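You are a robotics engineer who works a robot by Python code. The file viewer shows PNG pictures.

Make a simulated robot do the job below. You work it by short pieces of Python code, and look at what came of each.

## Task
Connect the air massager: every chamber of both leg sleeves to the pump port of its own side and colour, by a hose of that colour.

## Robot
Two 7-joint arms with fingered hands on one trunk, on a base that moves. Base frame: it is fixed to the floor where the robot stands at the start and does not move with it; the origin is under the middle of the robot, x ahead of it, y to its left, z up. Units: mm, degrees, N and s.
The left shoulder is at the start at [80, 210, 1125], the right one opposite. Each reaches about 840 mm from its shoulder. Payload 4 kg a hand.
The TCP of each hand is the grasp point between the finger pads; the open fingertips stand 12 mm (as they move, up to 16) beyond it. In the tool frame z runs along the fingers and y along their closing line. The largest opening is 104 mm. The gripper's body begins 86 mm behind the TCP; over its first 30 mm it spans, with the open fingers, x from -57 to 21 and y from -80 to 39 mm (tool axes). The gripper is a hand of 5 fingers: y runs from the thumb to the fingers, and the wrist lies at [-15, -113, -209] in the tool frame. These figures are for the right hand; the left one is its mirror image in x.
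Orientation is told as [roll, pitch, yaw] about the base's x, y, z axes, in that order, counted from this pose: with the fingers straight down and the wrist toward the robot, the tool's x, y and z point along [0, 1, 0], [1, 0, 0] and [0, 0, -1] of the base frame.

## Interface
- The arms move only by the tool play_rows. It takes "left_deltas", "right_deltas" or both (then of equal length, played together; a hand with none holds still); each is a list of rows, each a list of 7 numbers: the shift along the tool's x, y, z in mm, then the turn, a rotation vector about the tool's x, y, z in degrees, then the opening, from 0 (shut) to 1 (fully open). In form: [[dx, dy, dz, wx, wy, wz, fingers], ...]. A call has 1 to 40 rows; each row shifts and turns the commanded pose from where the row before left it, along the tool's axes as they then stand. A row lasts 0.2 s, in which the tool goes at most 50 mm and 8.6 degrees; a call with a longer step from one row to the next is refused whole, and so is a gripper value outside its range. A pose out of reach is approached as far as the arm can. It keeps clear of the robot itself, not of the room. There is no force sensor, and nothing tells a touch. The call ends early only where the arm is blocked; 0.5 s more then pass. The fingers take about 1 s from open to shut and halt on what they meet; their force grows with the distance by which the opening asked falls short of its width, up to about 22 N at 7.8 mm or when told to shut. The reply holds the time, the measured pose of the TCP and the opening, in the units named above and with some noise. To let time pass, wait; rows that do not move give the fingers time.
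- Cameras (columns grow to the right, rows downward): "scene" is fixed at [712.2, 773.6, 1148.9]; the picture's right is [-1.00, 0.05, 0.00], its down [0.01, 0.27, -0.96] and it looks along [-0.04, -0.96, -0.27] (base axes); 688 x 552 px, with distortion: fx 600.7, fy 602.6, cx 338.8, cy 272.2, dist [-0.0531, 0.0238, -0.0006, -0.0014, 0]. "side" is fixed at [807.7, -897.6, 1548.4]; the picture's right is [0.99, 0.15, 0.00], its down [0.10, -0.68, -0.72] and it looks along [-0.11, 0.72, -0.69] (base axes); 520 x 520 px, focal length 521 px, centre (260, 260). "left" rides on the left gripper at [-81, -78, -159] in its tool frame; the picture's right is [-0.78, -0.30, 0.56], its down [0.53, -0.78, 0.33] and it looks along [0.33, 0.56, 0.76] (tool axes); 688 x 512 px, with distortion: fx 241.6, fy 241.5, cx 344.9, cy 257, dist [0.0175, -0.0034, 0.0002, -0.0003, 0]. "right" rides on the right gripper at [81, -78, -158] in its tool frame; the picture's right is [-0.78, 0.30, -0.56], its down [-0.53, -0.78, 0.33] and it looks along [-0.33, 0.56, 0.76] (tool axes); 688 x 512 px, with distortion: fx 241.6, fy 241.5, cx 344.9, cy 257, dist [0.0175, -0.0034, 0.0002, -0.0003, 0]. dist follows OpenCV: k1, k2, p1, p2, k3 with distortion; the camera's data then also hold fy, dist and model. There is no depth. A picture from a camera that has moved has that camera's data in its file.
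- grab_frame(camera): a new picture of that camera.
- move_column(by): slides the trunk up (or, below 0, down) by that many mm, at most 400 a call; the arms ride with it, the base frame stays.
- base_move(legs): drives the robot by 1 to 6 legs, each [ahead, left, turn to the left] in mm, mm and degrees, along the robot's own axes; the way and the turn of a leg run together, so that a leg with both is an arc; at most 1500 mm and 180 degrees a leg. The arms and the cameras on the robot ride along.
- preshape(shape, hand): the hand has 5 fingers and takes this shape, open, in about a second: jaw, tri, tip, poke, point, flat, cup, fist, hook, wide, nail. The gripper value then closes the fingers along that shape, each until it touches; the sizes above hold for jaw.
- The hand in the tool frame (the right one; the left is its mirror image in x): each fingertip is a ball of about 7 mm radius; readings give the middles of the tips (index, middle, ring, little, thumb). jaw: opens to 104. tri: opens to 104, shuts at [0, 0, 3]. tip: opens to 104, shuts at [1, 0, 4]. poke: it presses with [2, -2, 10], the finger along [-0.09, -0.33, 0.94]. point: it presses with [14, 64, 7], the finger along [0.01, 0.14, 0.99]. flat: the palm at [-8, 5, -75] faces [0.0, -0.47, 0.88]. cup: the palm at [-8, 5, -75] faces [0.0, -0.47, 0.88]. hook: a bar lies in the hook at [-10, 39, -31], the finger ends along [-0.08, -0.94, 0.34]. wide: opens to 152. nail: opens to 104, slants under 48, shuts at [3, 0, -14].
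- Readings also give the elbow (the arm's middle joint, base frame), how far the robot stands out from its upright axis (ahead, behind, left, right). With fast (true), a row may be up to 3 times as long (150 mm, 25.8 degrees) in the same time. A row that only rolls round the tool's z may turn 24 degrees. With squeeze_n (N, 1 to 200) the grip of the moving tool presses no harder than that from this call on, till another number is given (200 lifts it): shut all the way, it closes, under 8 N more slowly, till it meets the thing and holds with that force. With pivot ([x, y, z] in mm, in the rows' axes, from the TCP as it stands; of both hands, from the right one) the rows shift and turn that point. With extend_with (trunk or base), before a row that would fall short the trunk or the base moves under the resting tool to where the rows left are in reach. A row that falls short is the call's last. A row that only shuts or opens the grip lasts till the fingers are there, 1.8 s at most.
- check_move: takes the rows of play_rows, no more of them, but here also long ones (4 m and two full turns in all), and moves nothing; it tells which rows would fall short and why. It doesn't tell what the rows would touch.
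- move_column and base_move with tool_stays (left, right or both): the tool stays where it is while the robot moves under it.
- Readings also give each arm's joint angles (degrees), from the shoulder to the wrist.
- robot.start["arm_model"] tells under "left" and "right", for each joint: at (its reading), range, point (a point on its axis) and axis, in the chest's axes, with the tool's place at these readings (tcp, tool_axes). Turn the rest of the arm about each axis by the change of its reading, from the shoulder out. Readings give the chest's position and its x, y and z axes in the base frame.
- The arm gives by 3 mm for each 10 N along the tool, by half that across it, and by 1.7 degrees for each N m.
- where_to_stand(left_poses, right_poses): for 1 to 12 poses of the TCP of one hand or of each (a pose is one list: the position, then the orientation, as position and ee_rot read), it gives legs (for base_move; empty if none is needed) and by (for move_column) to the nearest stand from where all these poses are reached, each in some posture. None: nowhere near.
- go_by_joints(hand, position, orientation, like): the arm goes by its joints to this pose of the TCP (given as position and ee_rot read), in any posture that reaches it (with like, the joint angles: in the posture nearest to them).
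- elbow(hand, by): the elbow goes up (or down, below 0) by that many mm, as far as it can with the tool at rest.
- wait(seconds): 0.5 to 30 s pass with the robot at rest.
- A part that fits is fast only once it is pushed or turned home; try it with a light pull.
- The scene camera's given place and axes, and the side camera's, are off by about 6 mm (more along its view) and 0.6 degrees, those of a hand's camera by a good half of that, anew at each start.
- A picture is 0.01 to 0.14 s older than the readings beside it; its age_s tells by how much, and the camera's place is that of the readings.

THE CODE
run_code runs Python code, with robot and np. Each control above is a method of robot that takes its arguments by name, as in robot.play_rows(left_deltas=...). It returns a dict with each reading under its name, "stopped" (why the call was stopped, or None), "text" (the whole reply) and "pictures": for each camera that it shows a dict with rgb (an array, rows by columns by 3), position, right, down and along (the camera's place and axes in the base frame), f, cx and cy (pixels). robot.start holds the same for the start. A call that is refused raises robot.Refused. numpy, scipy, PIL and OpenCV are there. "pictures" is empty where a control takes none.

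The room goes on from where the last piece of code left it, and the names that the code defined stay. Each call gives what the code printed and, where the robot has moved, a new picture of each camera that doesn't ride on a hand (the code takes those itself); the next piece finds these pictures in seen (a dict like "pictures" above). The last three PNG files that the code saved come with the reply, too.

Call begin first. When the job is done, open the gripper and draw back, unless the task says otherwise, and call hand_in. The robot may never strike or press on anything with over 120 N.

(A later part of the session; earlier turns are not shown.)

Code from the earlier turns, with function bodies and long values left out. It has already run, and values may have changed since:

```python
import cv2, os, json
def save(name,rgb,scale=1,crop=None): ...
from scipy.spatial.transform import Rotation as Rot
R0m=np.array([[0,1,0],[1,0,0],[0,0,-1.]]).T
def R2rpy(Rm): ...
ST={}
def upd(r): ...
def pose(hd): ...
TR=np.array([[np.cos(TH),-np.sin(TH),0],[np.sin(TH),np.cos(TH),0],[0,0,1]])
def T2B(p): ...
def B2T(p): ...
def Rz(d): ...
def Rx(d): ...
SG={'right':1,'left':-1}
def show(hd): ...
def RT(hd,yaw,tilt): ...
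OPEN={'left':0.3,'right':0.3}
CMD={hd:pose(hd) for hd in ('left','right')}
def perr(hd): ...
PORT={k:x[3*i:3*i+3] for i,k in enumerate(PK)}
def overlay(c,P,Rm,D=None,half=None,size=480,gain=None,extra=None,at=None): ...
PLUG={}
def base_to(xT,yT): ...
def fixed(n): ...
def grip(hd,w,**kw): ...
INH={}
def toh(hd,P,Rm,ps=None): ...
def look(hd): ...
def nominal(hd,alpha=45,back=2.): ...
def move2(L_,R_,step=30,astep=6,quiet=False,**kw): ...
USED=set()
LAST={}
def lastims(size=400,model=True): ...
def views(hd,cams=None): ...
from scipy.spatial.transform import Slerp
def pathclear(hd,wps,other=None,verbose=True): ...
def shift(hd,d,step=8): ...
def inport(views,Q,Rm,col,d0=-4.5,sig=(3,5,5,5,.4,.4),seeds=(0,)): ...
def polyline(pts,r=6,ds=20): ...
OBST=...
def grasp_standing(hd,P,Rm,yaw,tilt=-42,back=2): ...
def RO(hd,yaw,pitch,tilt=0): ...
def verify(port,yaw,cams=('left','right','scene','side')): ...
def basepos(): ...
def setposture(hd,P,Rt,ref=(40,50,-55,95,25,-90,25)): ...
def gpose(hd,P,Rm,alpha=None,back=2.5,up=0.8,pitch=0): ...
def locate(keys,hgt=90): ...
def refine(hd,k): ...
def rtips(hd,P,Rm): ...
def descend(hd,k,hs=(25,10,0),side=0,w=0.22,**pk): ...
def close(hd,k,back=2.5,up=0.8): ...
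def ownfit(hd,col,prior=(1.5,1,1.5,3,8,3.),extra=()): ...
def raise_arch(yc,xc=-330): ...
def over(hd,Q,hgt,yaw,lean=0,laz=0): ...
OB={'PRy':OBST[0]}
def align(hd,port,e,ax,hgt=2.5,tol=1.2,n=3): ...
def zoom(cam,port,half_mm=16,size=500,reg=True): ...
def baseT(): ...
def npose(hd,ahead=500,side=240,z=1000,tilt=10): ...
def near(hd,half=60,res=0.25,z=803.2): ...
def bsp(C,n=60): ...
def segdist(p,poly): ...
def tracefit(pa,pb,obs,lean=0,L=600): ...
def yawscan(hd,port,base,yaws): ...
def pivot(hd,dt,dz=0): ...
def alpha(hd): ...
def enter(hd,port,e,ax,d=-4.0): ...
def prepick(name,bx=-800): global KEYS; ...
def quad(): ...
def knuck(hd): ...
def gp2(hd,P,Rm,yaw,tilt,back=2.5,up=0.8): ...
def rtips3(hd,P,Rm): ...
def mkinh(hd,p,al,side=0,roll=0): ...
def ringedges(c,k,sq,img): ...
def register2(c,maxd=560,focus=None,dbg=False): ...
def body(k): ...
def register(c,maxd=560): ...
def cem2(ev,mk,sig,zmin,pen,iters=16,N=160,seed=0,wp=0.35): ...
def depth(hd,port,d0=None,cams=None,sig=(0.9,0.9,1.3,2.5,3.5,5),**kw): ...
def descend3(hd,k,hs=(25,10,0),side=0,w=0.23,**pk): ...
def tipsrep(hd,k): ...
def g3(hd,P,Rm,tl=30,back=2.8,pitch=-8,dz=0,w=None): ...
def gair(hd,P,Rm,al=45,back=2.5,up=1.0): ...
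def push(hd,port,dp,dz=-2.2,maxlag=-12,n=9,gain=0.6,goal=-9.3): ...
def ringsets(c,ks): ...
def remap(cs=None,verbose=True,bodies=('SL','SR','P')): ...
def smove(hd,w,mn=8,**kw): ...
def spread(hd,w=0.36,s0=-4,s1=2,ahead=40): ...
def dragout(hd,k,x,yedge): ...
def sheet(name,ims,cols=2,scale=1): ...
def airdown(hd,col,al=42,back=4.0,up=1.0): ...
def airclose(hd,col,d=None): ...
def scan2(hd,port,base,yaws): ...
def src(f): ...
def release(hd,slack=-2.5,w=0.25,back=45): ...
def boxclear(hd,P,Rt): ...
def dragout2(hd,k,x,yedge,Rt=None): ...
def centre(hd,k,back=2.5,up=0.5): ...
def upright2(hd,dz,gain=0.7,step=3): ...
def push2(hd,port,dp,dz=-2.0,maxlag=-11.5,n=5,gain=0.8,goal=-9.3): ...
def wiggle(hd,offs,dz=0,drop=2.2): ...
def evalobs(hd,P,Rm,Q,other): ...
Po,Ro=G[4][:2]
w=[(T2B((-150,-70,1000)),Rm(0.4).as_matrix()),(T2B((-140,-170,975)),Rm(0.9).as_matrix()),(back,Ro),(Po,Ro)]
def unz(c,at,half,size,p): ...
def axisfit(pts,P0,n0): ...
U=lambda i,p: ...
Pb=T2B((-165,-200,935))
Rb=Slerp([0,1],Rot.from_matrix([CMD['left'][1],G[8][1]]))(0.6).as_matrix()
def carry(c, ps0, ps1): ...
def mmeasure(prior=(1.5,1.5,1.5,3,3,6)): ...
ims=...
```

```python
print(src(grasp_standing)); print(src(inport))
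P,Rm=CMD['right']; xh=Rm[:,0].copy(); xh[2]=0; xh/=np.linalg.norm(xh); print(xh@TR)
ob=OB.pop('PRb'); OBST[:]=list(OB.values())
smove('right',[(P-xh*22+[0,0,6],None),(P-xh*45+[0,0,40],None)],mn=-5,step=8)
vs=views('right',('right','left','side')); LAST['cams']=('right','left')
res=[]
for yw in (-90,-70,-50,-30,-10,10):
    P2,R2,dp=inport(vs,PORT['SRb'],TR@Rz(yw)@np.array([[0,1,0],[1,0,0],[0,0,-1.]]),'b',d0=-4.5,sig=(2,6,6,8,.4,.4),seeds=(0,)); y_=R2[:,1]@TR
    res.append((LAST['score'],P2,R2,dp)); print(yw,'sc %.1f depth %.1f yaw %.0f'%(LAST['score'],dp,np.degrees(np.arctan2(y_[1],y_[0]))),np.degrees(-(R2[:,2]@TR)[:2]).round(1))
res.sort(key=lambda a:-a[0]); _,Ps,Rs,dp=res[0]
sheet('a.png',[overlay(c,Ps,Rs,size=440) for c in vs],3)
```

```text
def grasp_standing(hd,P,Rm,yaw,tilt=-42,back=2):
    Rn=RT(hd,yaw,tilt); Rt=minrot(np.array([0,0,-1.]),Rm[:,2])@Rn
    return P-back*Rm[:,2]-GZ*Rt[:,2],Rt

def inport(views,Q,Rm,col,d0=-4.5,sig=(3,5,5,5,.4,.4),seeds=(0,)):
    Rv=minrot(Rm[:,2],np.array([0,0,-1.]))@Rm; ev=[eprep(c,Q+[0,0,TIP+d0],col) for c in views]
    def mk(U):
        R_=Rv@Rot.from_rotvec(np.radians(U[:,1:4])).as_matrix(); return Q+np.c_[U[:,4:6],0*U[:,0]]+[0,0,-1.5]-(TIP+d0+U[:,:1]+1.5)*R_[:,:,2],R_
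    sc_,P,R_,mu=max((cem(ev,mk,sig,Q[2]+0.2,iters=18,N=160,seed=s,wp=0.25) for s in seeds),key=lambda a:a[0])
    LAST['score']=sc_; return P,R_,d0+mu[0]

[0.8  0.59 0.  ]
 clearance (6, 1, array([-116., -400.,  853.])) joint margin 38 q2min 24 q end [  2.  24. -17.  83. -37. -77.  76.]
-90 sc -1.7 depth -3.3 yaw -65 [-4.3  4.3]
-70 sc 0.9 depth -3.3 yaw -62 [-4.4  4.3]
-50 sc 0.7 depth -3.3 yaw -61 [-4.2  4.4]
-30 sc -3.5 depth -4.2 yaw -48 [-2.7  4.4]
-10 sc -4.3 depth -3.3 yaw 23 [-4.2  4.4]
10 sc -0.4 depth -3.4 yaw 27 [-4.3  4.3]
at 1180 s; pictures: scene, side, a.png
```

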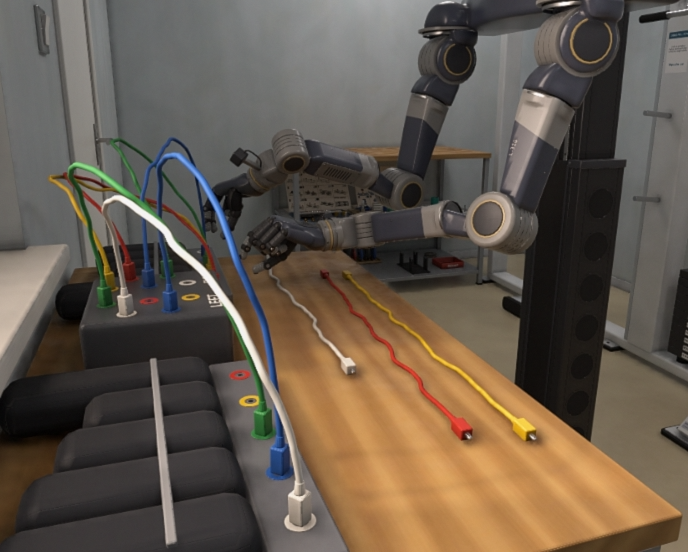

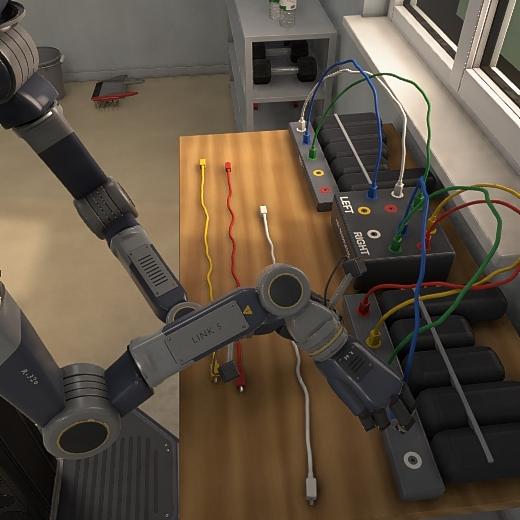

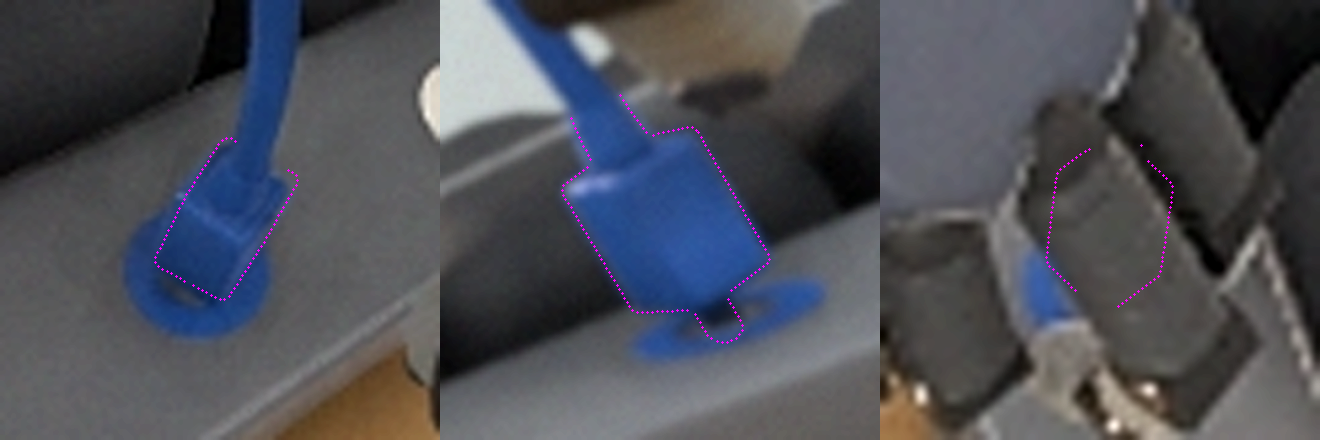

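```python
for tl in (-42,-35,-28):
    oth=grasp_standing('right',Ps,Rs,-60,tl)
    print(tl,R2rpy(TR.T@oth[1]).round(),evalobs('left',*CMD['left'],PORT['SRb'],oth)); print('  ',evalobs('left',Pb,Rb,PORT['SRb'],oth)); boxclear('right',*oth)
```

```text
-42 [ 44.  -6. -60.] {'az': 167, 'el': 18, 'd': 253, 'uv': array([ 0.83, -0.16]), 'cl': 6, 'i': 13, 'own': 53, 'q': array([-25.,  20., -35.,  61.,  97.,  61., -71.]), 'e': np.float64(0.0), 'arm': 47}
   {'az': 150, 'el': 22, 'd': 315, 'uv': array([1.05, 0.14]), 'cl': 53, 'i': 13, 'own': 53, 'q': array([ 16.,  10., -57.,  80.,  74.,  30., -62.]), 'e': np.float64(0.0), 'arm': 79}
box [ 7.  8. 33. 19. 20. 23. 66. 57. 50. 63.] hose [ 65.  36.  45.  82.  86. 100.  67.  92. 112.  83. 104. 126.] ik [array([  2.1,  13.5,  -8.7,  80.9, -33.7, -44.3,  95.9]), np.float64(0.0), np.float64(66.1)]
-35 [ 37.  -6. -60.] {'az': 167, 'el': 18, 'd': 253, 'uv': array([ 0.83, -0.16]), 'cl': 13, 'i': 13, 'own': 53, 'q': array([-25.,  20., -35.,  61.,  97.,  61., -71.]), 'e': np.float64(0.0), 'arm': 47}
   {'az': 150, 'el': 22, 'd': 315, 'uv': array([1.05, 0.14]), 'cl': 53, 'i': 13, 'own': 53, 'q': array([ 16.,  10., -57.,  80.,  74.,  30., -62.]), 'e': np.float64(0.0), 'arm': 79}
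box [ 7.  9. 35. 17. 26. 29. 68. 55. 57. 67.] hose [ 65.  35.  42.  79.  84.  98.  61.  85. 108.  76.  95. 118.] ik [array([  0.6,  17.2,  -9.1,  80. , -32.6, -53.2,  91.3]), np.float64(0.0), np.float64(61.8)]
-28 [ 30.  -6. -60.] {'az': 167, 'el': 18, 'd': 253, 'uv': array([ 0.83, -0.16]), 'cl': 21, 'i': 13, 'own': 53, 'q': array([-25.,  20., -35.,  61.,  97.,  61., -71.]), 'e': np.float64(0.0), 'arm': 47}
   {'az': 150, 'el': 22, 'd': 315, 'uv': array([1.05, 0.14]), 'cl': 50, 'i': 13, 'own': 53, 'q': array([ 16.,  10., -57.,  80.,  74.,  30., -62.]), 'e': np.float64(0.0), 'arm': 79}
box [ 7.  9. 37. 14. 29. 35. 70. 53. 63. 72.] hose [ 65.  35.  39.  77.  81.  95.  55.  79. 103.  68.  86. 109.] ik [array([ -1.4,  21.3,  -8.7,  77.8, -32.6, -61.3,  87.3]), np.float64(0.0), np.float64(53.7)]
at 1180 s; pictures: none, as the robot has not moved
```

```python
smove('left',[(CMD['left'][0]+TR@np.array([0,30,3]),None)],step=15)
Pg,Rg=grasp_standing('right',Ps,Rs,-61,-35,back=3)
zh=Rg[:,2].copy(); zh[2]=0; zh/=np.linalg.norm(zh)
smove('right',[(Pg-zh*50+[0,0,35],Rg)],mn=0,step=12,astep=4)
upd(robot.preshape(shape='tip',hand='right')); OPEN['right']=1; grip('right',0.28)
smove('right',[(Pg-zh*25+[0,0,8],Rg)],mn=0,step=10)
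shift('right',Pg-zh*25+[0,0,8]-pose('right')[0],step=4)
def restand(hd,port,Rs,d0,cams=None):
    vs=views(hd,cams); ps=next((c.get('true') for c in vs if c['hand']==hd),None) or pose(hd)
    P2,R2,dp=inport(vs,PORT[port],Rs,port[2],d0=d0,sig=(1.5,5,5,6,.4,.4),seeds=(0,))
    t=np.array(ST[hd+'_fingertips'])[[0,4]]@ps[1].T+ps[0]-P2; y=ps[1][:,1]; n=R2[:,2]; x=np.cross(y,n)
    print('depth %.1f'%dp,'lean',np.degrees(-(n@TR)[:2]).round(1),'tips (along,side,across)',np.c_[t@n,t@y,t@x].round(1).tolist(),'sc %.0f'%LAST['score'])
    LAST.update(views=vs,P=P2,R=R2,port=port,dp=dp); return P2,R2,dp,ps
Ps,Rs,dp,ps=restand('right','SRb',Rs,-3.5)
sheet('a.png',lastims(500),2)
```

```text
clearance (28, 1, array([-175., -224.,  861.])) joint margin 51 q2min 19 q end [ -6.  19. -55.  67. 102.  62. -72.]
 clearance (41, 0, array([-139., -413.,  887.])) joint margin 42 q2min 10 q end [  6.  10. -13.  95. -29. -60.  85.]
 clearance (18, 1, array([-130., -401.,  862.])) joint margin 56 q2min 12 q end [  5.  13. -13.  86. -32. -56.  90.]
depth -2.8 lean [-5.4  5.4] tips (along,side,across) [[-9.8, 18.1, -25.2], [-11.6, -24.6, -26.2]] sc -5
at 1188 s; pictures: scene, side, a.png
```

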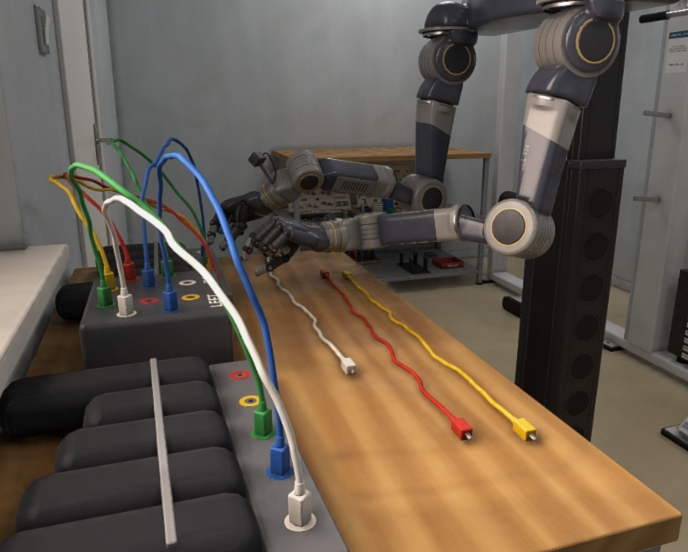

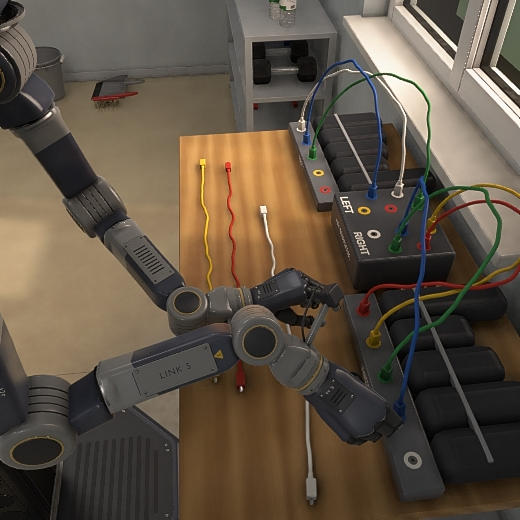

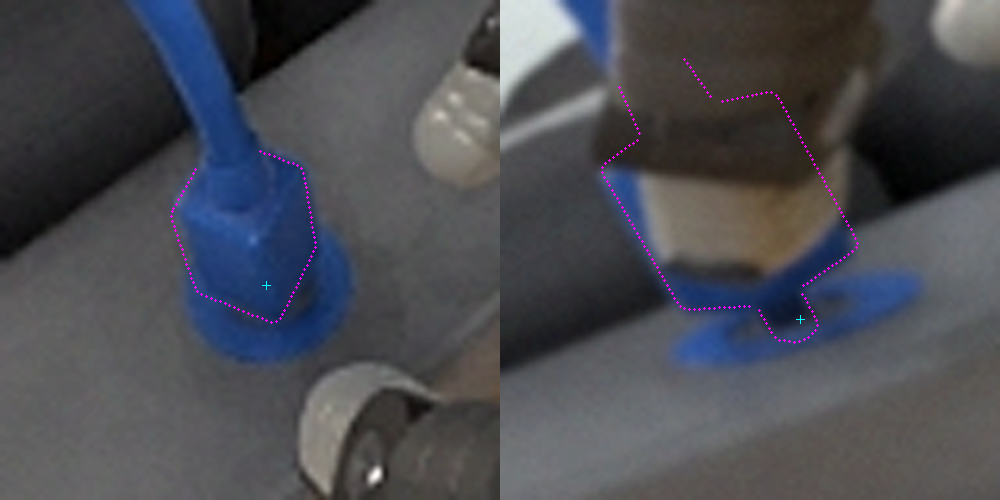

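```python
def tostand(hd,P2,R2,ps,back=3,frac=1):
    mid=np.array(ST[hd+'_fingertips'])[[0,4]].mean(0)@ps[1].T+ps[0]; d=P2-back*R2[:,2]-mid
    if np.linalg.norm(d)>1.0: shift(hd,frac*d,step=6)
tostand('right',Ps,Rs,ps)
Ps,Rs,dp,ps=restand('right','SRb',Rs,dp)
ims=lastims(400)
grip('right',0.2)
tostand('right',Ps,Rs,ps)
Ps,Rs,dp,ps=restand('right','SRb',Rs,dp)
sheet('a.png',ims+lastims(400),2)
```

```text
depth -2.8 lean [-4.2  6.1] tips (along,side,across) [[-2.3, 22.3, 1.0], [-4.0, -20.4, -0.1]] sc -2
depth -3.5 lean [-2.6  4.2] tips (along,side,across) [[-1.6, 17.9, 0.7], [-1.7, -18.7, 0.5]] sc -1
at 1192 s; pictures: scene, side, a.png
```

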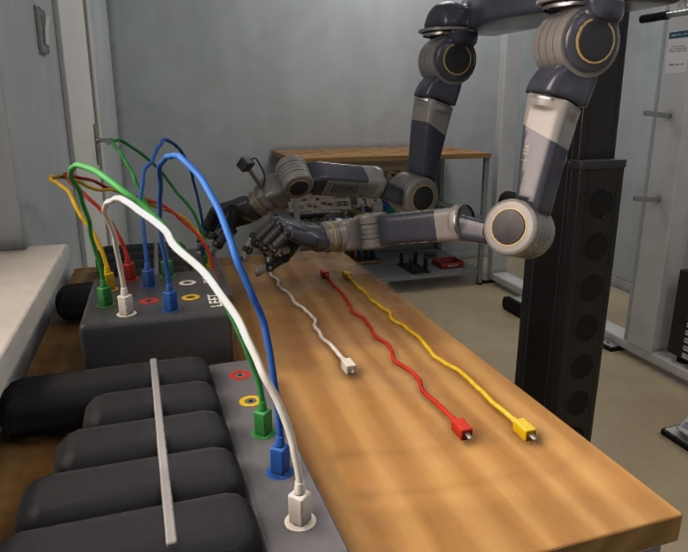

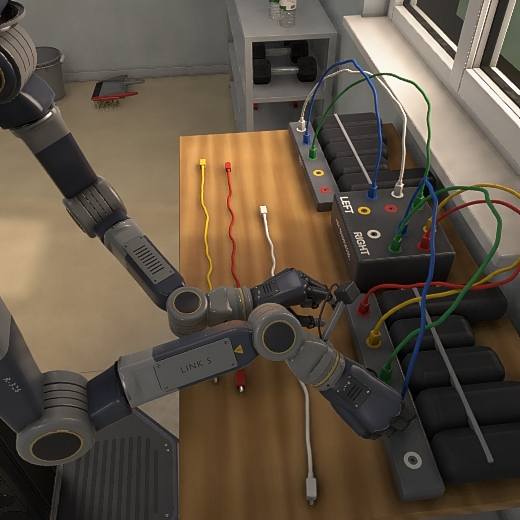

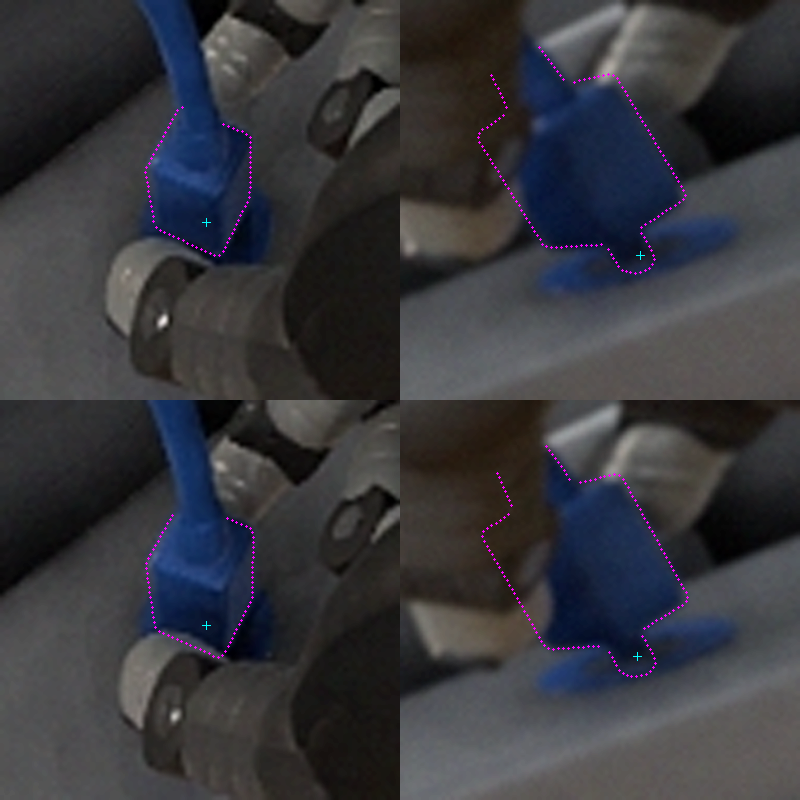

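```python
INH['right']=toh('right',Ps,Rs,ps)
grip('right',0.0); print(ST['right_width'])
dp=depth('right','SRb',sig=(1.3,1.3,1.8,3,4,6))
dp=push('right','SRb',dp,n=4,gain=0.7)
sheet('a.png',lastims(440)+lastims(440,False),2)
```

```text
9.7
SRb depth -3.4 lean [-3.1  7.8] off [0.  0.3] sc -2 cmd z 855.5 lag [-0.9 -1.3  1.2] inh [-1.  -1.1  3.8] al 52 knuck 16.2
SRb depth -3.1 lean [-3.   1.8] off [0.1 0.2] sc -2 cmd z 853.4 lag [ 0.3 -0.7 -1.5] inh [-2.5 -1.7  4.6] al 54 knuck 14.6
SRb depth -3.0 lean [-0.8  2.2] off [-0.1  0.1] sc -4 cmd z 851.2 lag [-1.  -1.  -2.2] inh [-0.9 -1.5  3.2] al 53 knuck 10.8
SRb depth -4.1 lean [ 1.  -0.4] off [0.1 0.2] sc -3 cmd z 848.9 lag [-0.6 -0.2 -2.9] inh [ 0.4 -1.5  3.2] al 53 knuck 10.0
SRb depth -4.3 lean [2.1 0.6] off [0.2 0.2] sc -2 cmd z 846.7 lag [-0.9 -0.1 -4.8] inh [-0.7 -1.6  2.2] al 50 knuck 10.4
at 1198 s; pictures: scene, side, a.png
```

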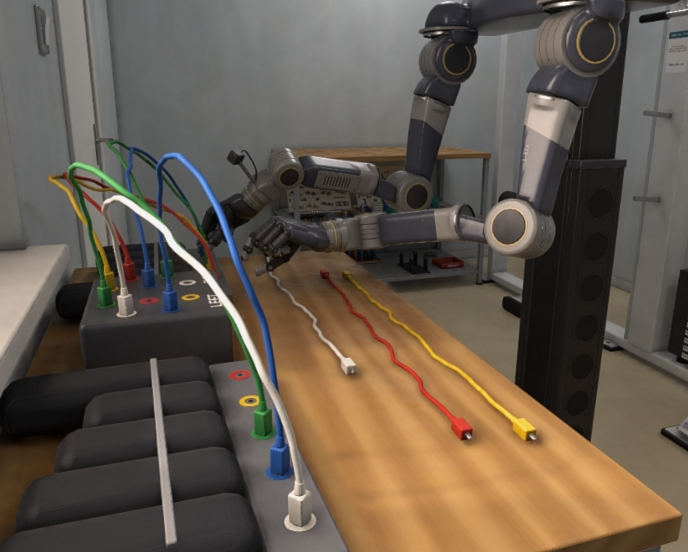

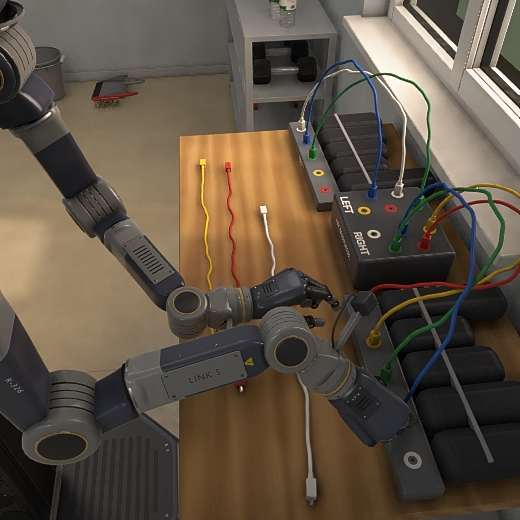

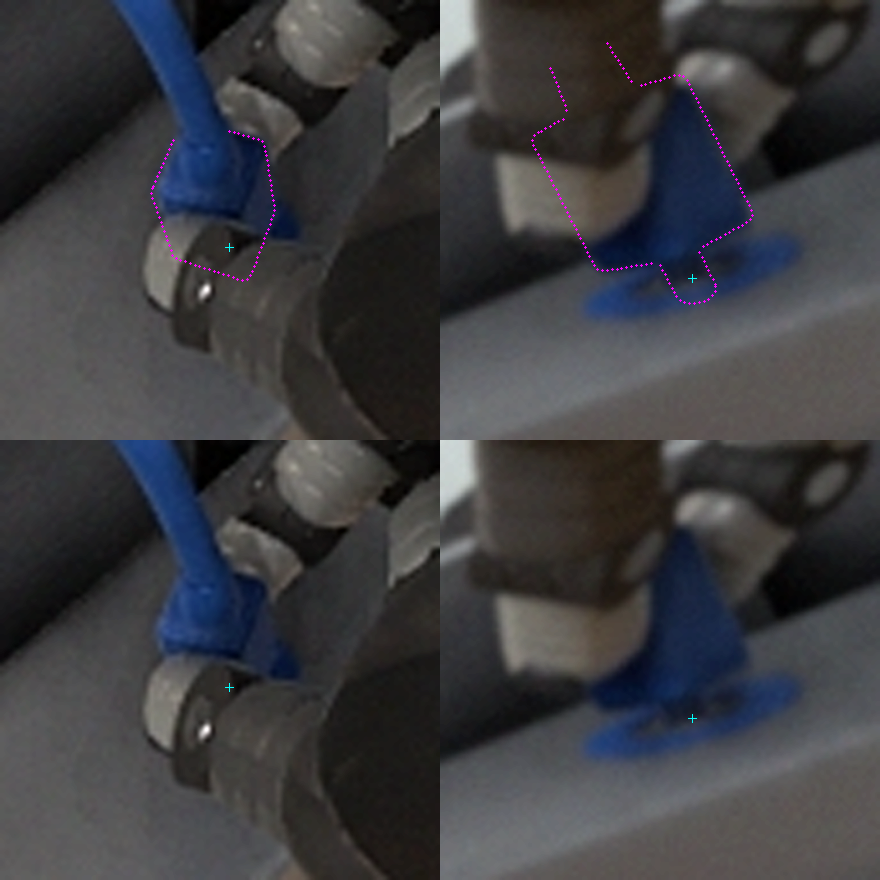

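```python
dp=push2('right','SRb',dp,n=4,maxlag=-10)
sheet('a.png',lastims(440)+lastims(440,False),2)
```

```text
SRb depth -4.8 lean [0.9 0.2] off [-0.3 -0.4] sc -2 cmd z 844.8 lag [-0.6 -0.3 -6.8] inh [0.  0.2 2.9] al 52 knuck 11.5
SRb depth -6.3 lean [3.2 0.3] off [ 0.3 -0.1] sc -5 cmd z 842.8 lag [-2.8 -1.  -8.7] inh [-1.4 -1.1  4.3] al 49 knuck 9.7
SRb depth -10.9 lean [-0.4  0.1] off [-0.   0.5] sc -1 cmd z 841.7 lag [-2.3 -1.3 -5.5] inh [-0.5 -1.1  4.2] al 53 knuck 10.8
at 1201 s; pictures: scene, side, a.png
```

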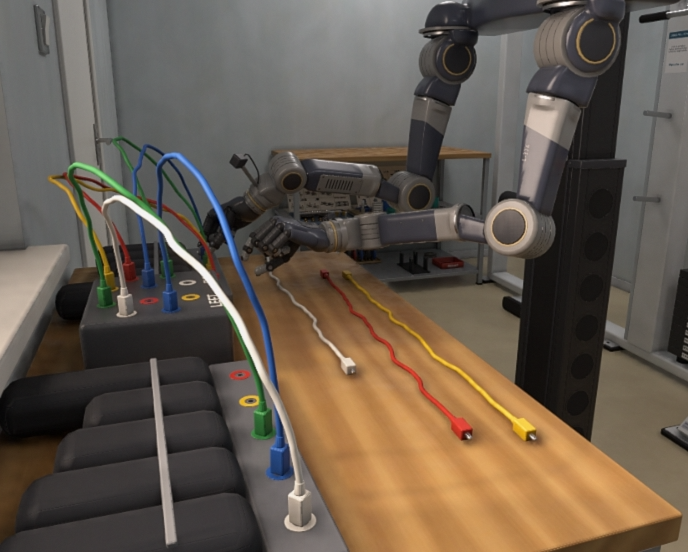

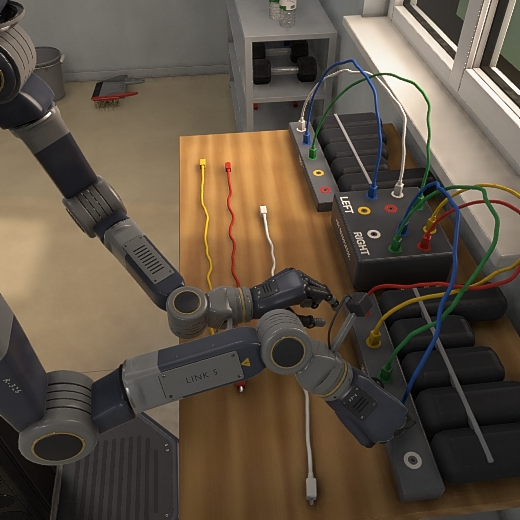

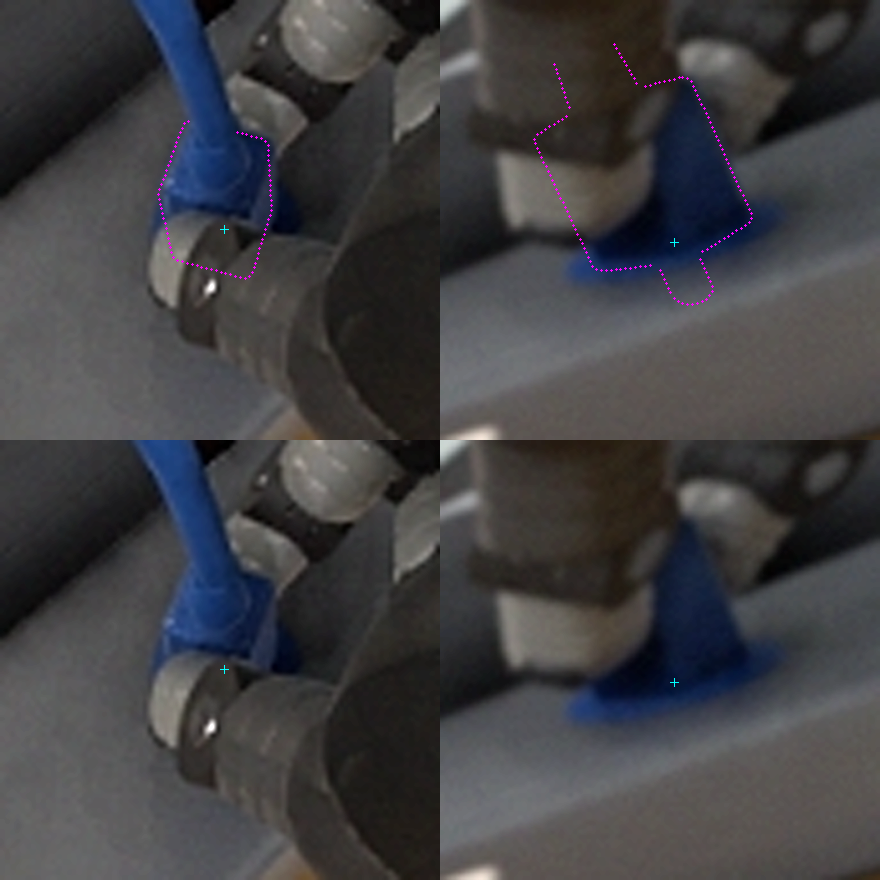

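```python
shift('right',TR@np.array([1.2,0.5,-2]),step=3); print(perr('right')[0]@TR)
release('right')
USED.add('SRb'); OB['PRb']=ob; OBST[:]=list(OB.values())
ims=verify('SRb',-61)
ims+= [zoom(n,'SRb',half_mm=22,size=330) for n in ('left','right')]
sheet('a.png',ims,3)
```

```text
[-1.26 -0.95 -7.  ]
 clearance (26, 0, array([-129., -410.,  869.])) joint margin 53 q2min 14 q end [  8.  14. -10.  93. -19. -62.  80.]
SRb depth -10.8 lean [-0.9 -0.5] sc 0
at 1207 s; pictures: scene, side, a.png
```

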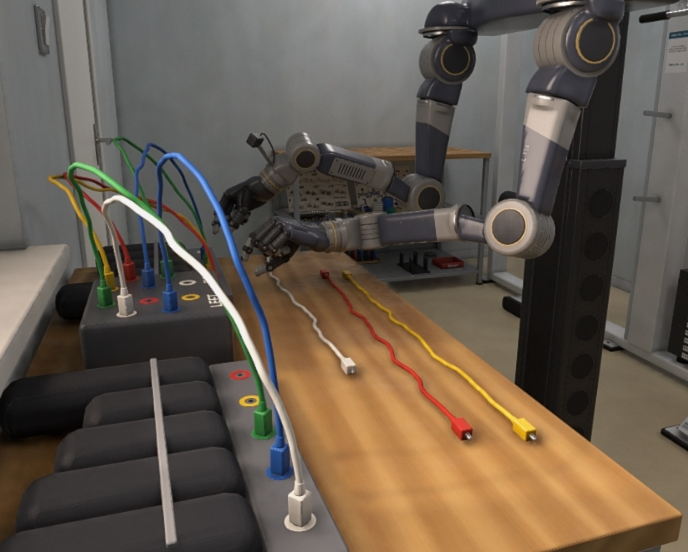

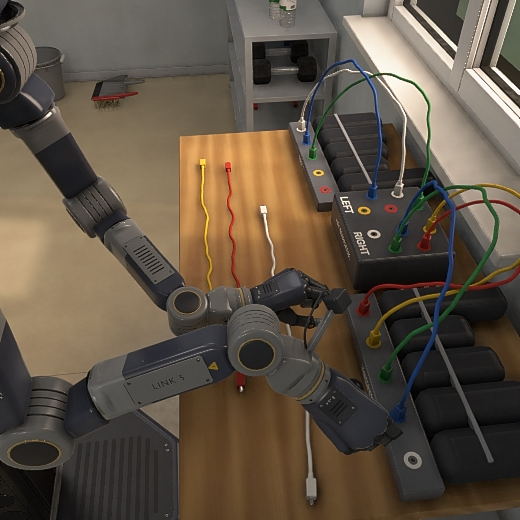

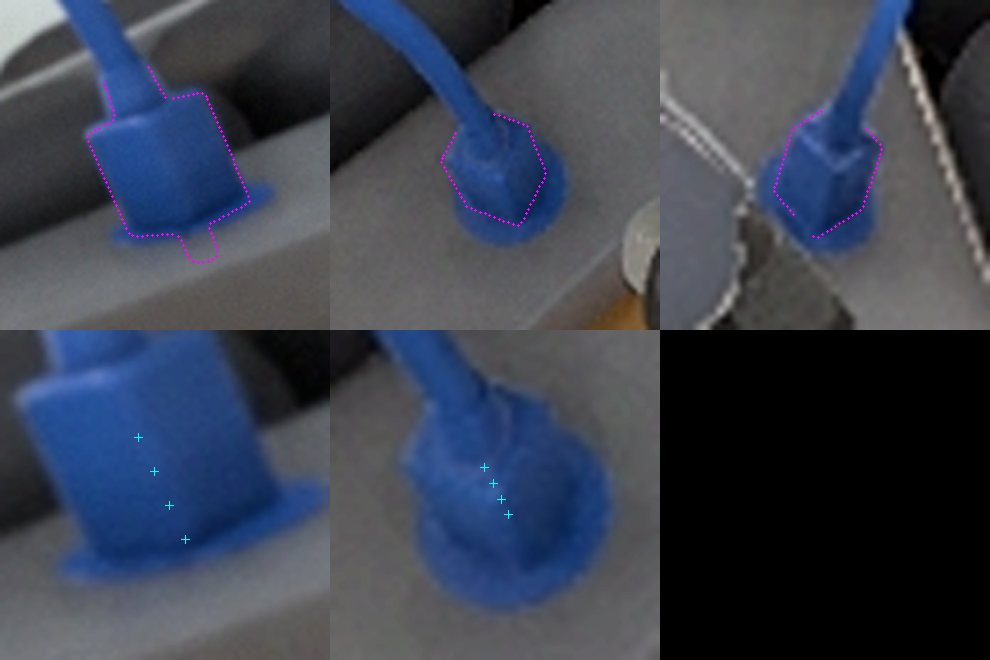

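```python
smove('right',[(T2B((-200,-470,960)),RT('right',-25,-25)),npose('right',ahead=490,side=280)])
wl=[(Pb+[0,0,10],Rb),(T2B((-170,-150,985)),w[1][1] if False else Slerp([0,1],Rot.from_matrix([RT('left',40,-35),Ro]))(0.9).as_matrix()),(T2B((-170,-60,1000)),Slerp([0,1],Rot.from_matrix([RT('left',40,-35),Ro]))(0.4).as_matrix()),(T2B((-200,10,1000)),RT('left',25,-20)),npose('left',ahead=490)]
for i in range(5): pathclear('left',wl[:i+1])
```

```text
clearance (44, 1, array([-153., -427.,  897.])) joint margin 12 q2min 13 q end [  27.   29.  -18.  114.    5. -103.   -7.]
 clearance (43, 0, array([-172., -207.,  883.])) joint margin 60 q2min 10 q end [ 18.  10. -60.  82.  78.  31. -66.]
 clearance (43, 0, array([-172., -207.,  883.])) joint margin 48 q2min 8 q end [ 59.  28. -97.  84.  31.  26.   0.]
 clearance (43, 0, array([-172., -207.,  883.])) joint margin 32 q2min 4 q end [ 52.   9. -64. 108.  -2. -34.  42.]
 clearance (43, 0, array([-172., -207.,  883.])) joint margin 26 q2min 4 q end [ 41.  40. -52. 107.  21. -89.  54.]
 clearance (43, 0, array([-172., -207.,  883.])) joint margin 17 q2min 4 q end [ 48.  48. -63. 112.  23. -98.  26.]
at 1210 s; pictures: scene, side
```

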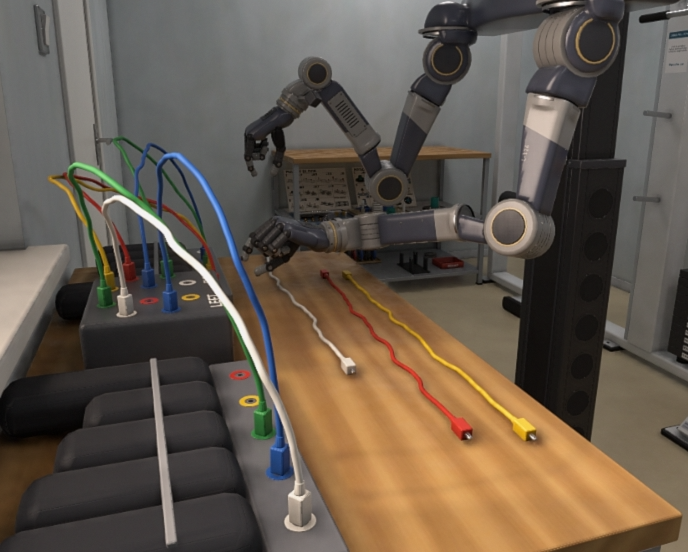

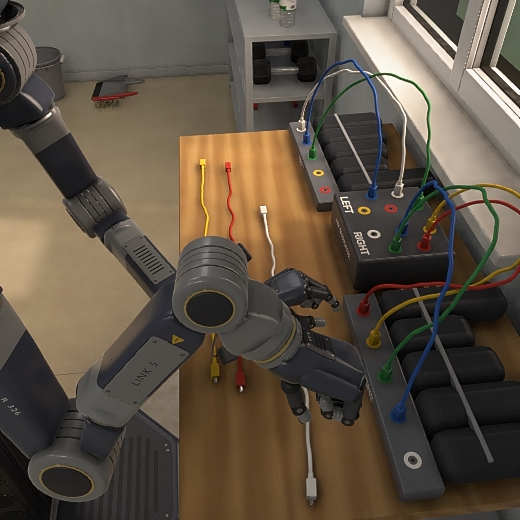

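```python
smove('left',wl[:3],step=22,astep=5); show('left')
smove('left',wl[3:],step=25,astep=6); show('left')
sc_=look('scene'); sd_=look('side')
sheet('a.png',[sc_['rgb'][100:450,20:370],sd_['rgb'][50:450,170:520][:350]],2,2)
```

```text
clearance (43, 0, array([-172., -207.,  883.])) joint margin 32 q2min 4 q end [ 52.   9. -64. 108.  -2. -34.  42.]
left T [-170.56  -60.6   999.3 ] rpy [-38.2 -32.5  37.9] w 22.7 q [ 52.   9. -63. 109.  -1. -35.  41.] elb [-656.   60.  942.]
 clearance (131, 0, array([-175.,  -48., 1000.])) joint margin 17 q2min 14 q end [ 47.  48. -63. 112.  23. -98.  26.]
left T [-250.47   51.75 1000.6 ] rpy [10.1  0.3 14.9] w 22.7 q [ 47.  47. -62. 113.  23. -99.  25.] elb [-537.  196. 1024.]
at 1217 s; pictures: scene, side, a.png
```

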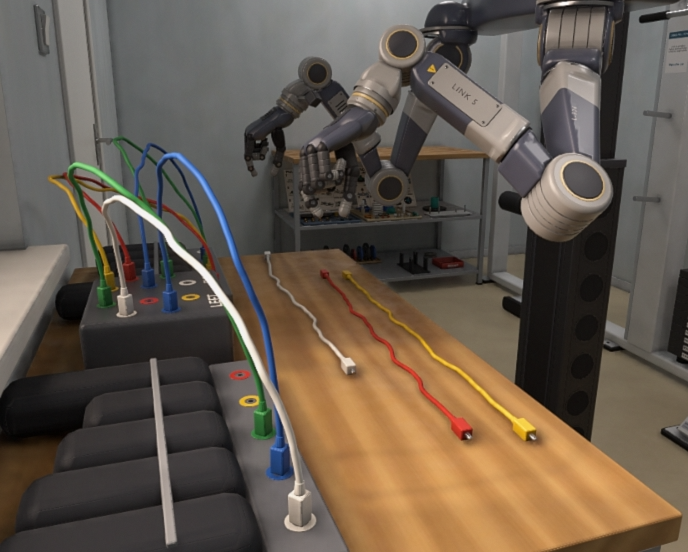

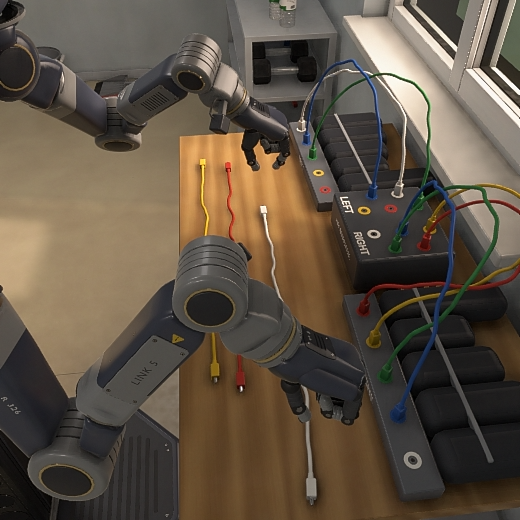

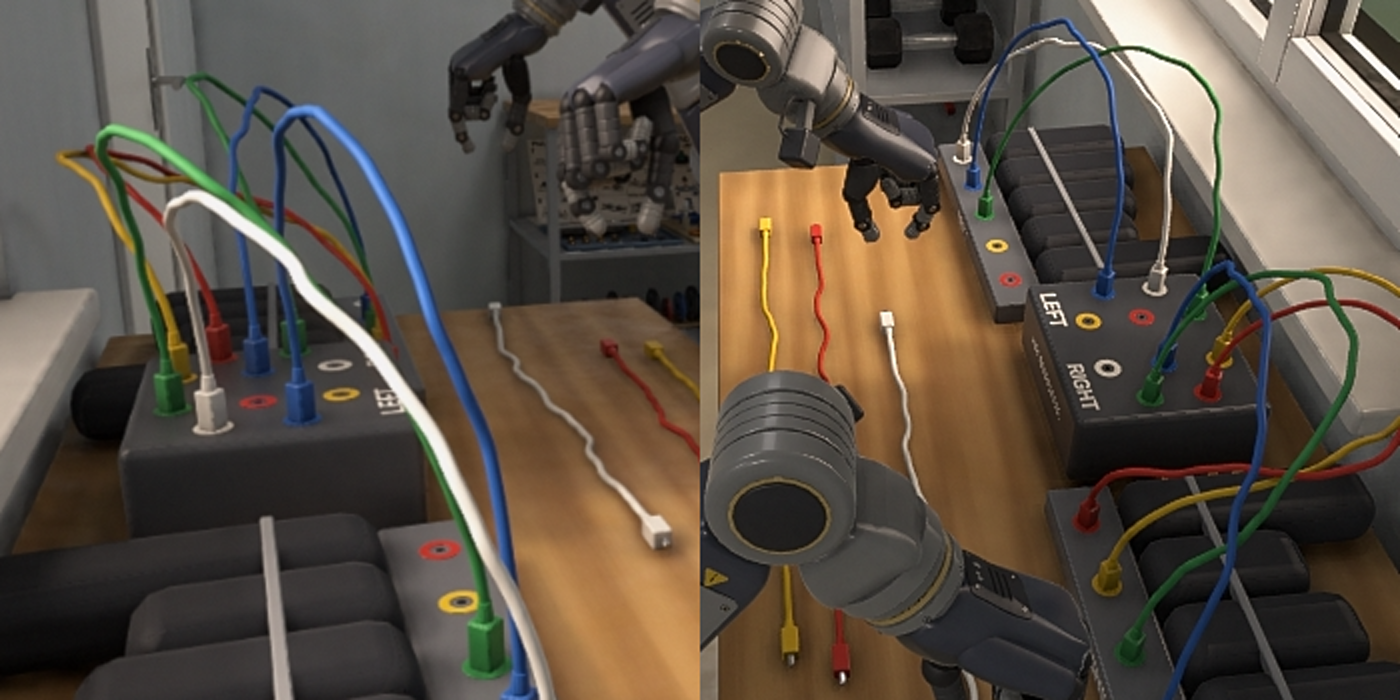

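```python
fs=lambda pts:[(20+x/2,100+y/2) for x,y in pts]; fd=lambda pts:[(170+(x-700)/2,50+y/2) for x,y in pts]
obs=[(sc_,fs([(247,290),(235,200),(238,135),(258,88),(295,110),(330,160),(355,230)])),(sd_,fd([(1178,325),(1205,280),(1230,265),(1260,300),(1262,370),(1252,470),(1232,540),(1210,620)])+[(403,395)])]
X=tracefit('PRb','SRb',obs,lean=10); OB['PRb']=polyline(X,r=7)
obs=[(sc_,fs([(280,260),(240,190),(212,120),(190,78),(225,88),(280,130),(335,195),(360,260)])),(sd_,fd([(1170,340),(1210,295),(1270,274),(1320,275),(1352,340),(1335,410),(1290,470),(1245,535),(1180,575),(1145,610)]))]
X=tracefit('PRg','SRg',obs,lean=25); OB['PRg']=polyline(X,r=7); OBST[:]=list(OB.values())
INH['left']=mkinh('left',(0.5,0,4.5),48); INH['right']=mkinh('right',(-0.5,0,4.5),48)
scan2('right','PLr',(-738,150),[-90,-80,-70,-60,-50,-40])
scan2('left','SLr',(-738,150),[40,50,60,70,80,90])
scan2('left','SLy',(-738,150),[50,60,70,80,90])
```

```text
cost 5.8 [[5.0, -38.0, 912.0], [10.0, -64.0, 998.0], [6.0, -112.0, 1052.0], [-5.0, -175.0, 1079.0], [-25.0, -252.0, 1072.0], [-56.0, -328.0, 1033.0], [-83.0, -379.0, 968.0], [-102.0, -392.0, 882.0]]
cost 9.8 [[-23.0, -84.0, 912.0], [-2.0, -92.0, 995.0], [21.0, -127.0, 1051.0], [38.0, -181.0, 1088.0], [35.0, -246.0, 1093.0], [-5.0, -311.0, 1056.0], [-62.0, -339.0, 987.0], [-101.0, -324.0, 883.0]]
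  PLr -90 hose -12 (PLb,2) box 7 (5) ik err 0.0 margin 25 [-21.  57.   3.  27. -56. -71. 139.]
  PLr -80 hose -7 (PLb,2) box 7 (5) ik err 0.0 margin 39 [-19.  50.   2.  41. -50. -65. 126.]
  PLr -70 hose 0 (PLb,2) box 7 (5) ik err 0.0 margin 47 [-14.  44.  -3.  49. -41. -59. 114.]
  PLr -60 hose 8 (PLb,2) box 7 (5) ik err 0.0 margin 53 [ -7.  41. -10.  55. -29. -54. 102.]
  PLr -50 hose 4 (PRb,4) box 7 (5) ik err 0.0 margin 55 [  0.  40. -16.  57. -15. -48.  89.]
  PLr -40 hose -2 (PRb,4) box 7 (5) ik err 0.0 margin 55 [  7.  41. -22.  57.   1. -44.  73.]
  SLr 40 hose 43 (PLg,8) box -7 (3) ik err 0.0 margin 68 [ -6.  25. -22.  70. -17. -45.  90.]
  SLr 50 hose 58 (PLg,8) box -0 (3) ik err 0.0 margin 63 [-15.  26. -16.  68. -30. -52. 105.]
  SLr 60 hose 68 (PLg,4) box 7 (3) ik err 0.0 margin 55 [-24.  29.  -9.  64. -40. -59. 117.]
  SLr 70 hose 75 (PLg,4) box 12 (4) ik err 0.0 margin 45 [-32.  33.  -1.  57. -49. -66. 127.]
  SLr 80 hose 80 (PLg,3) box 12 (4) ik err 0.0 margin 36 [-38.  39.   7.  48. -57. -72. 136.]
  SLr 90 hose 85 (PLg,3) box 13 (4) ik err 0.0 margin 25 [-40.  46.  12.  36. -63. -77. 147.]
  SLy 50 hose -3 (PLg,4) box 2 (3) ik err 0.0 margin 67 [ -2.  22. -19.  74. -23. -48.  94.]
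  SLy 60 hose 6 (PLg,4) box 9 (3) ik err 0.0 margin 60 [-11.  23. -13.  72. -34. -55. 108.]
  SLy 70 hose 9 (PLg,3) box 12 (4) ik err 0.0 margin 52 [-20.  26.  -6.  67. -43. -63. 119.]
  SLy 80 hose 13 (PLg,3) box 12 (4) ik err 0.0 margin 43 [-29.  31.   3.  60. -52. -69. 129.]
  SLy 90 hose 19 (PLg,3) box 13 (4) ik err 0.0 margin 34 [-35.  37.  11.  51. -60. -75. 138.]
at 1217 s; pictures: none, as the robot has not moved
```

```python
print(B2T(fixed('scene')['position']))
move2(npose('left',ahead=440),npose('right',ahead=440),quiet=True)
base_to(-790,220)
P,Rt=gpose('left',*PLUG['r2L'],alpha=25); pathclear('left',[(P+[0,0,90],Rt)])
ims=locate({'left':'r2L'})
sheet('a.png',[cv2.resize(ims[0],(480,480)),near('left')],2)
save('b.png',look('left')['rgb'])
```

```text
[ -19.45  860.7  1147.63]
base [-787.88  228.61    0.  ] 16.5 chest z 1236.5
 clearance (82, 0, array([-313.,  345.,  901.])) joint margin 12 q2min 41 q end [  22.   42.  -79.   99.   -2. -101.   44.]
r2L [-312.6  346.8  807. ] moved [ 0.1 -2.6 -0. ] dir 87.3 sc 9
at 1224 s; pictures: scene, side, a.png, b.png
```

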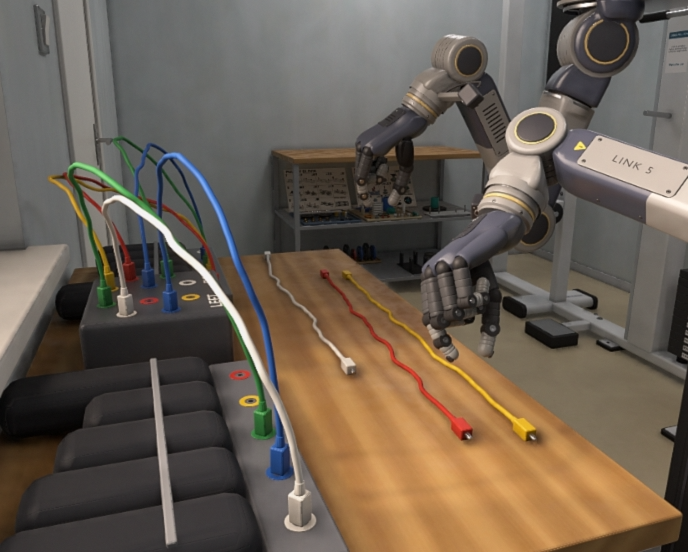

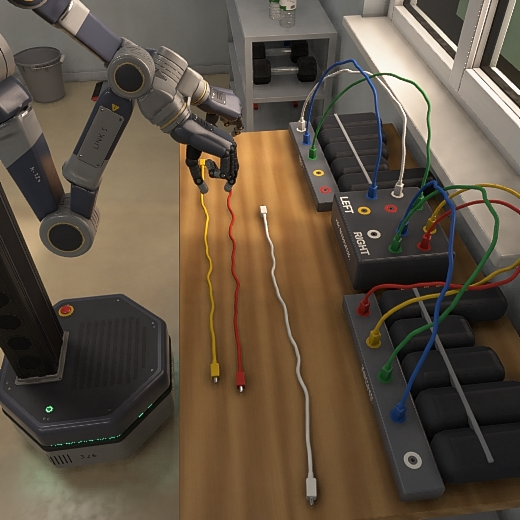

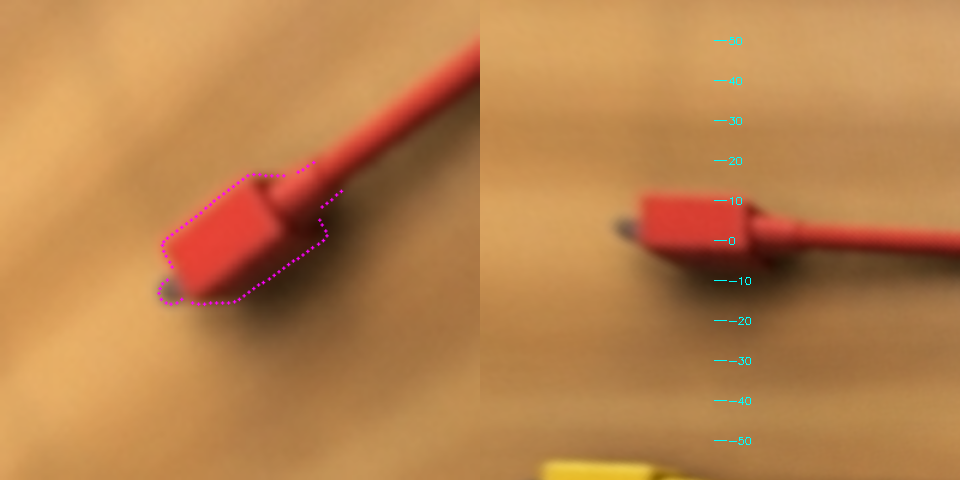

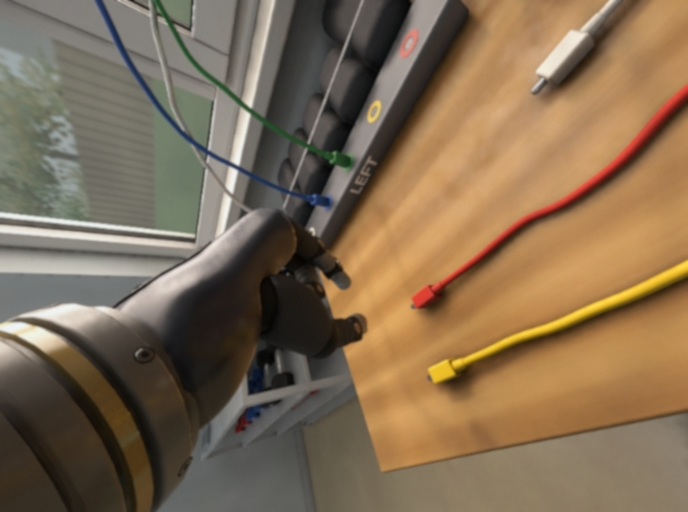

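```python
ims=[descend('left','r2L',alpha=35)]
ims.append(centre('left','r2L'))
sheet('a.png',ims,2)
```

```text
r2L tips (along,side,up) [[-1.0, 17.0, 1.6], [-0.2, -20.2, 3.0]] sc 3 q [ 18.  38. -88.  84. -11. -95.  50.]
r2L tips [[-1.0, 20.3, 2.8], [-1.2, -16.5, 3.3]] sc 4 [-0.2 -1.9 -2.7]
at 1228 s; pictures: scene, side, a.png
```

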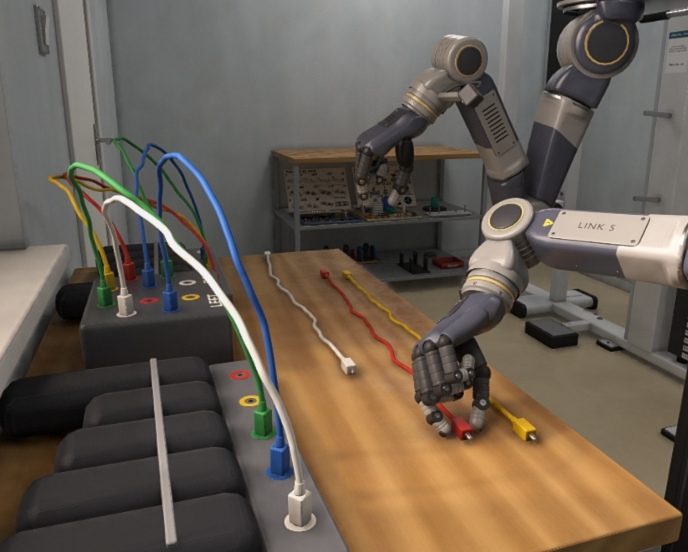

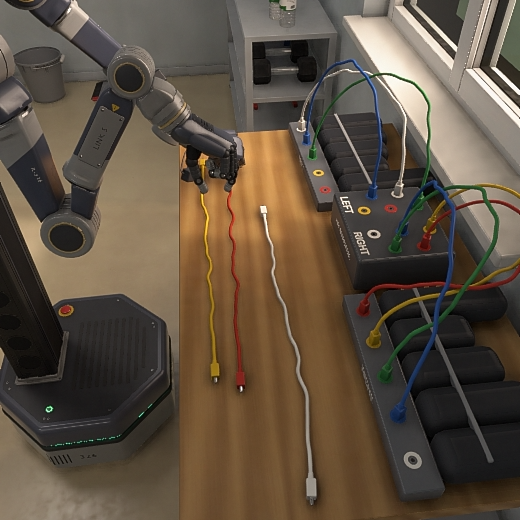

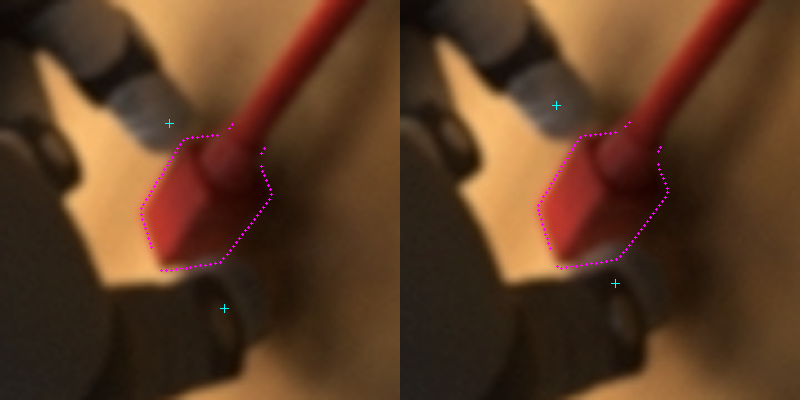

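```python
c=look('left'); 
shift('left',-1.0*pose('left')[1][:,1]+[0,0,1.0],step=3)
grip('left',0.0); print(ST['left_width']); shift('left',(0,0,12),step=6)
INH['left']=nominal('left',35,1.2); INH['left'][0]+=CMD['left'][1].T@np.array([0,0,-2.5])
Rt=TR@Rx(-SG['left']*35)@R0m; print(R2rpy(TR.T@Rt),R2rpy(TR.T@CMD['left'][1]))
ims=dragout2('left','r2L',-300,548,Rt)
sheet('a.png',ims,2)
```

```text
15.5
Traceback (most recent call last):
  File "code299", line 5, in <module>
    INH['left']=nominal('left',35,1.2); INH['left'][0]+=CMD['left'][1].T@np.array([0,0,-2.5])
                                        ~~~~~~~~~~~^^^
TypeError: 'tuple' object does not support item assignment
at 1231 s; pictures: scene, side
```

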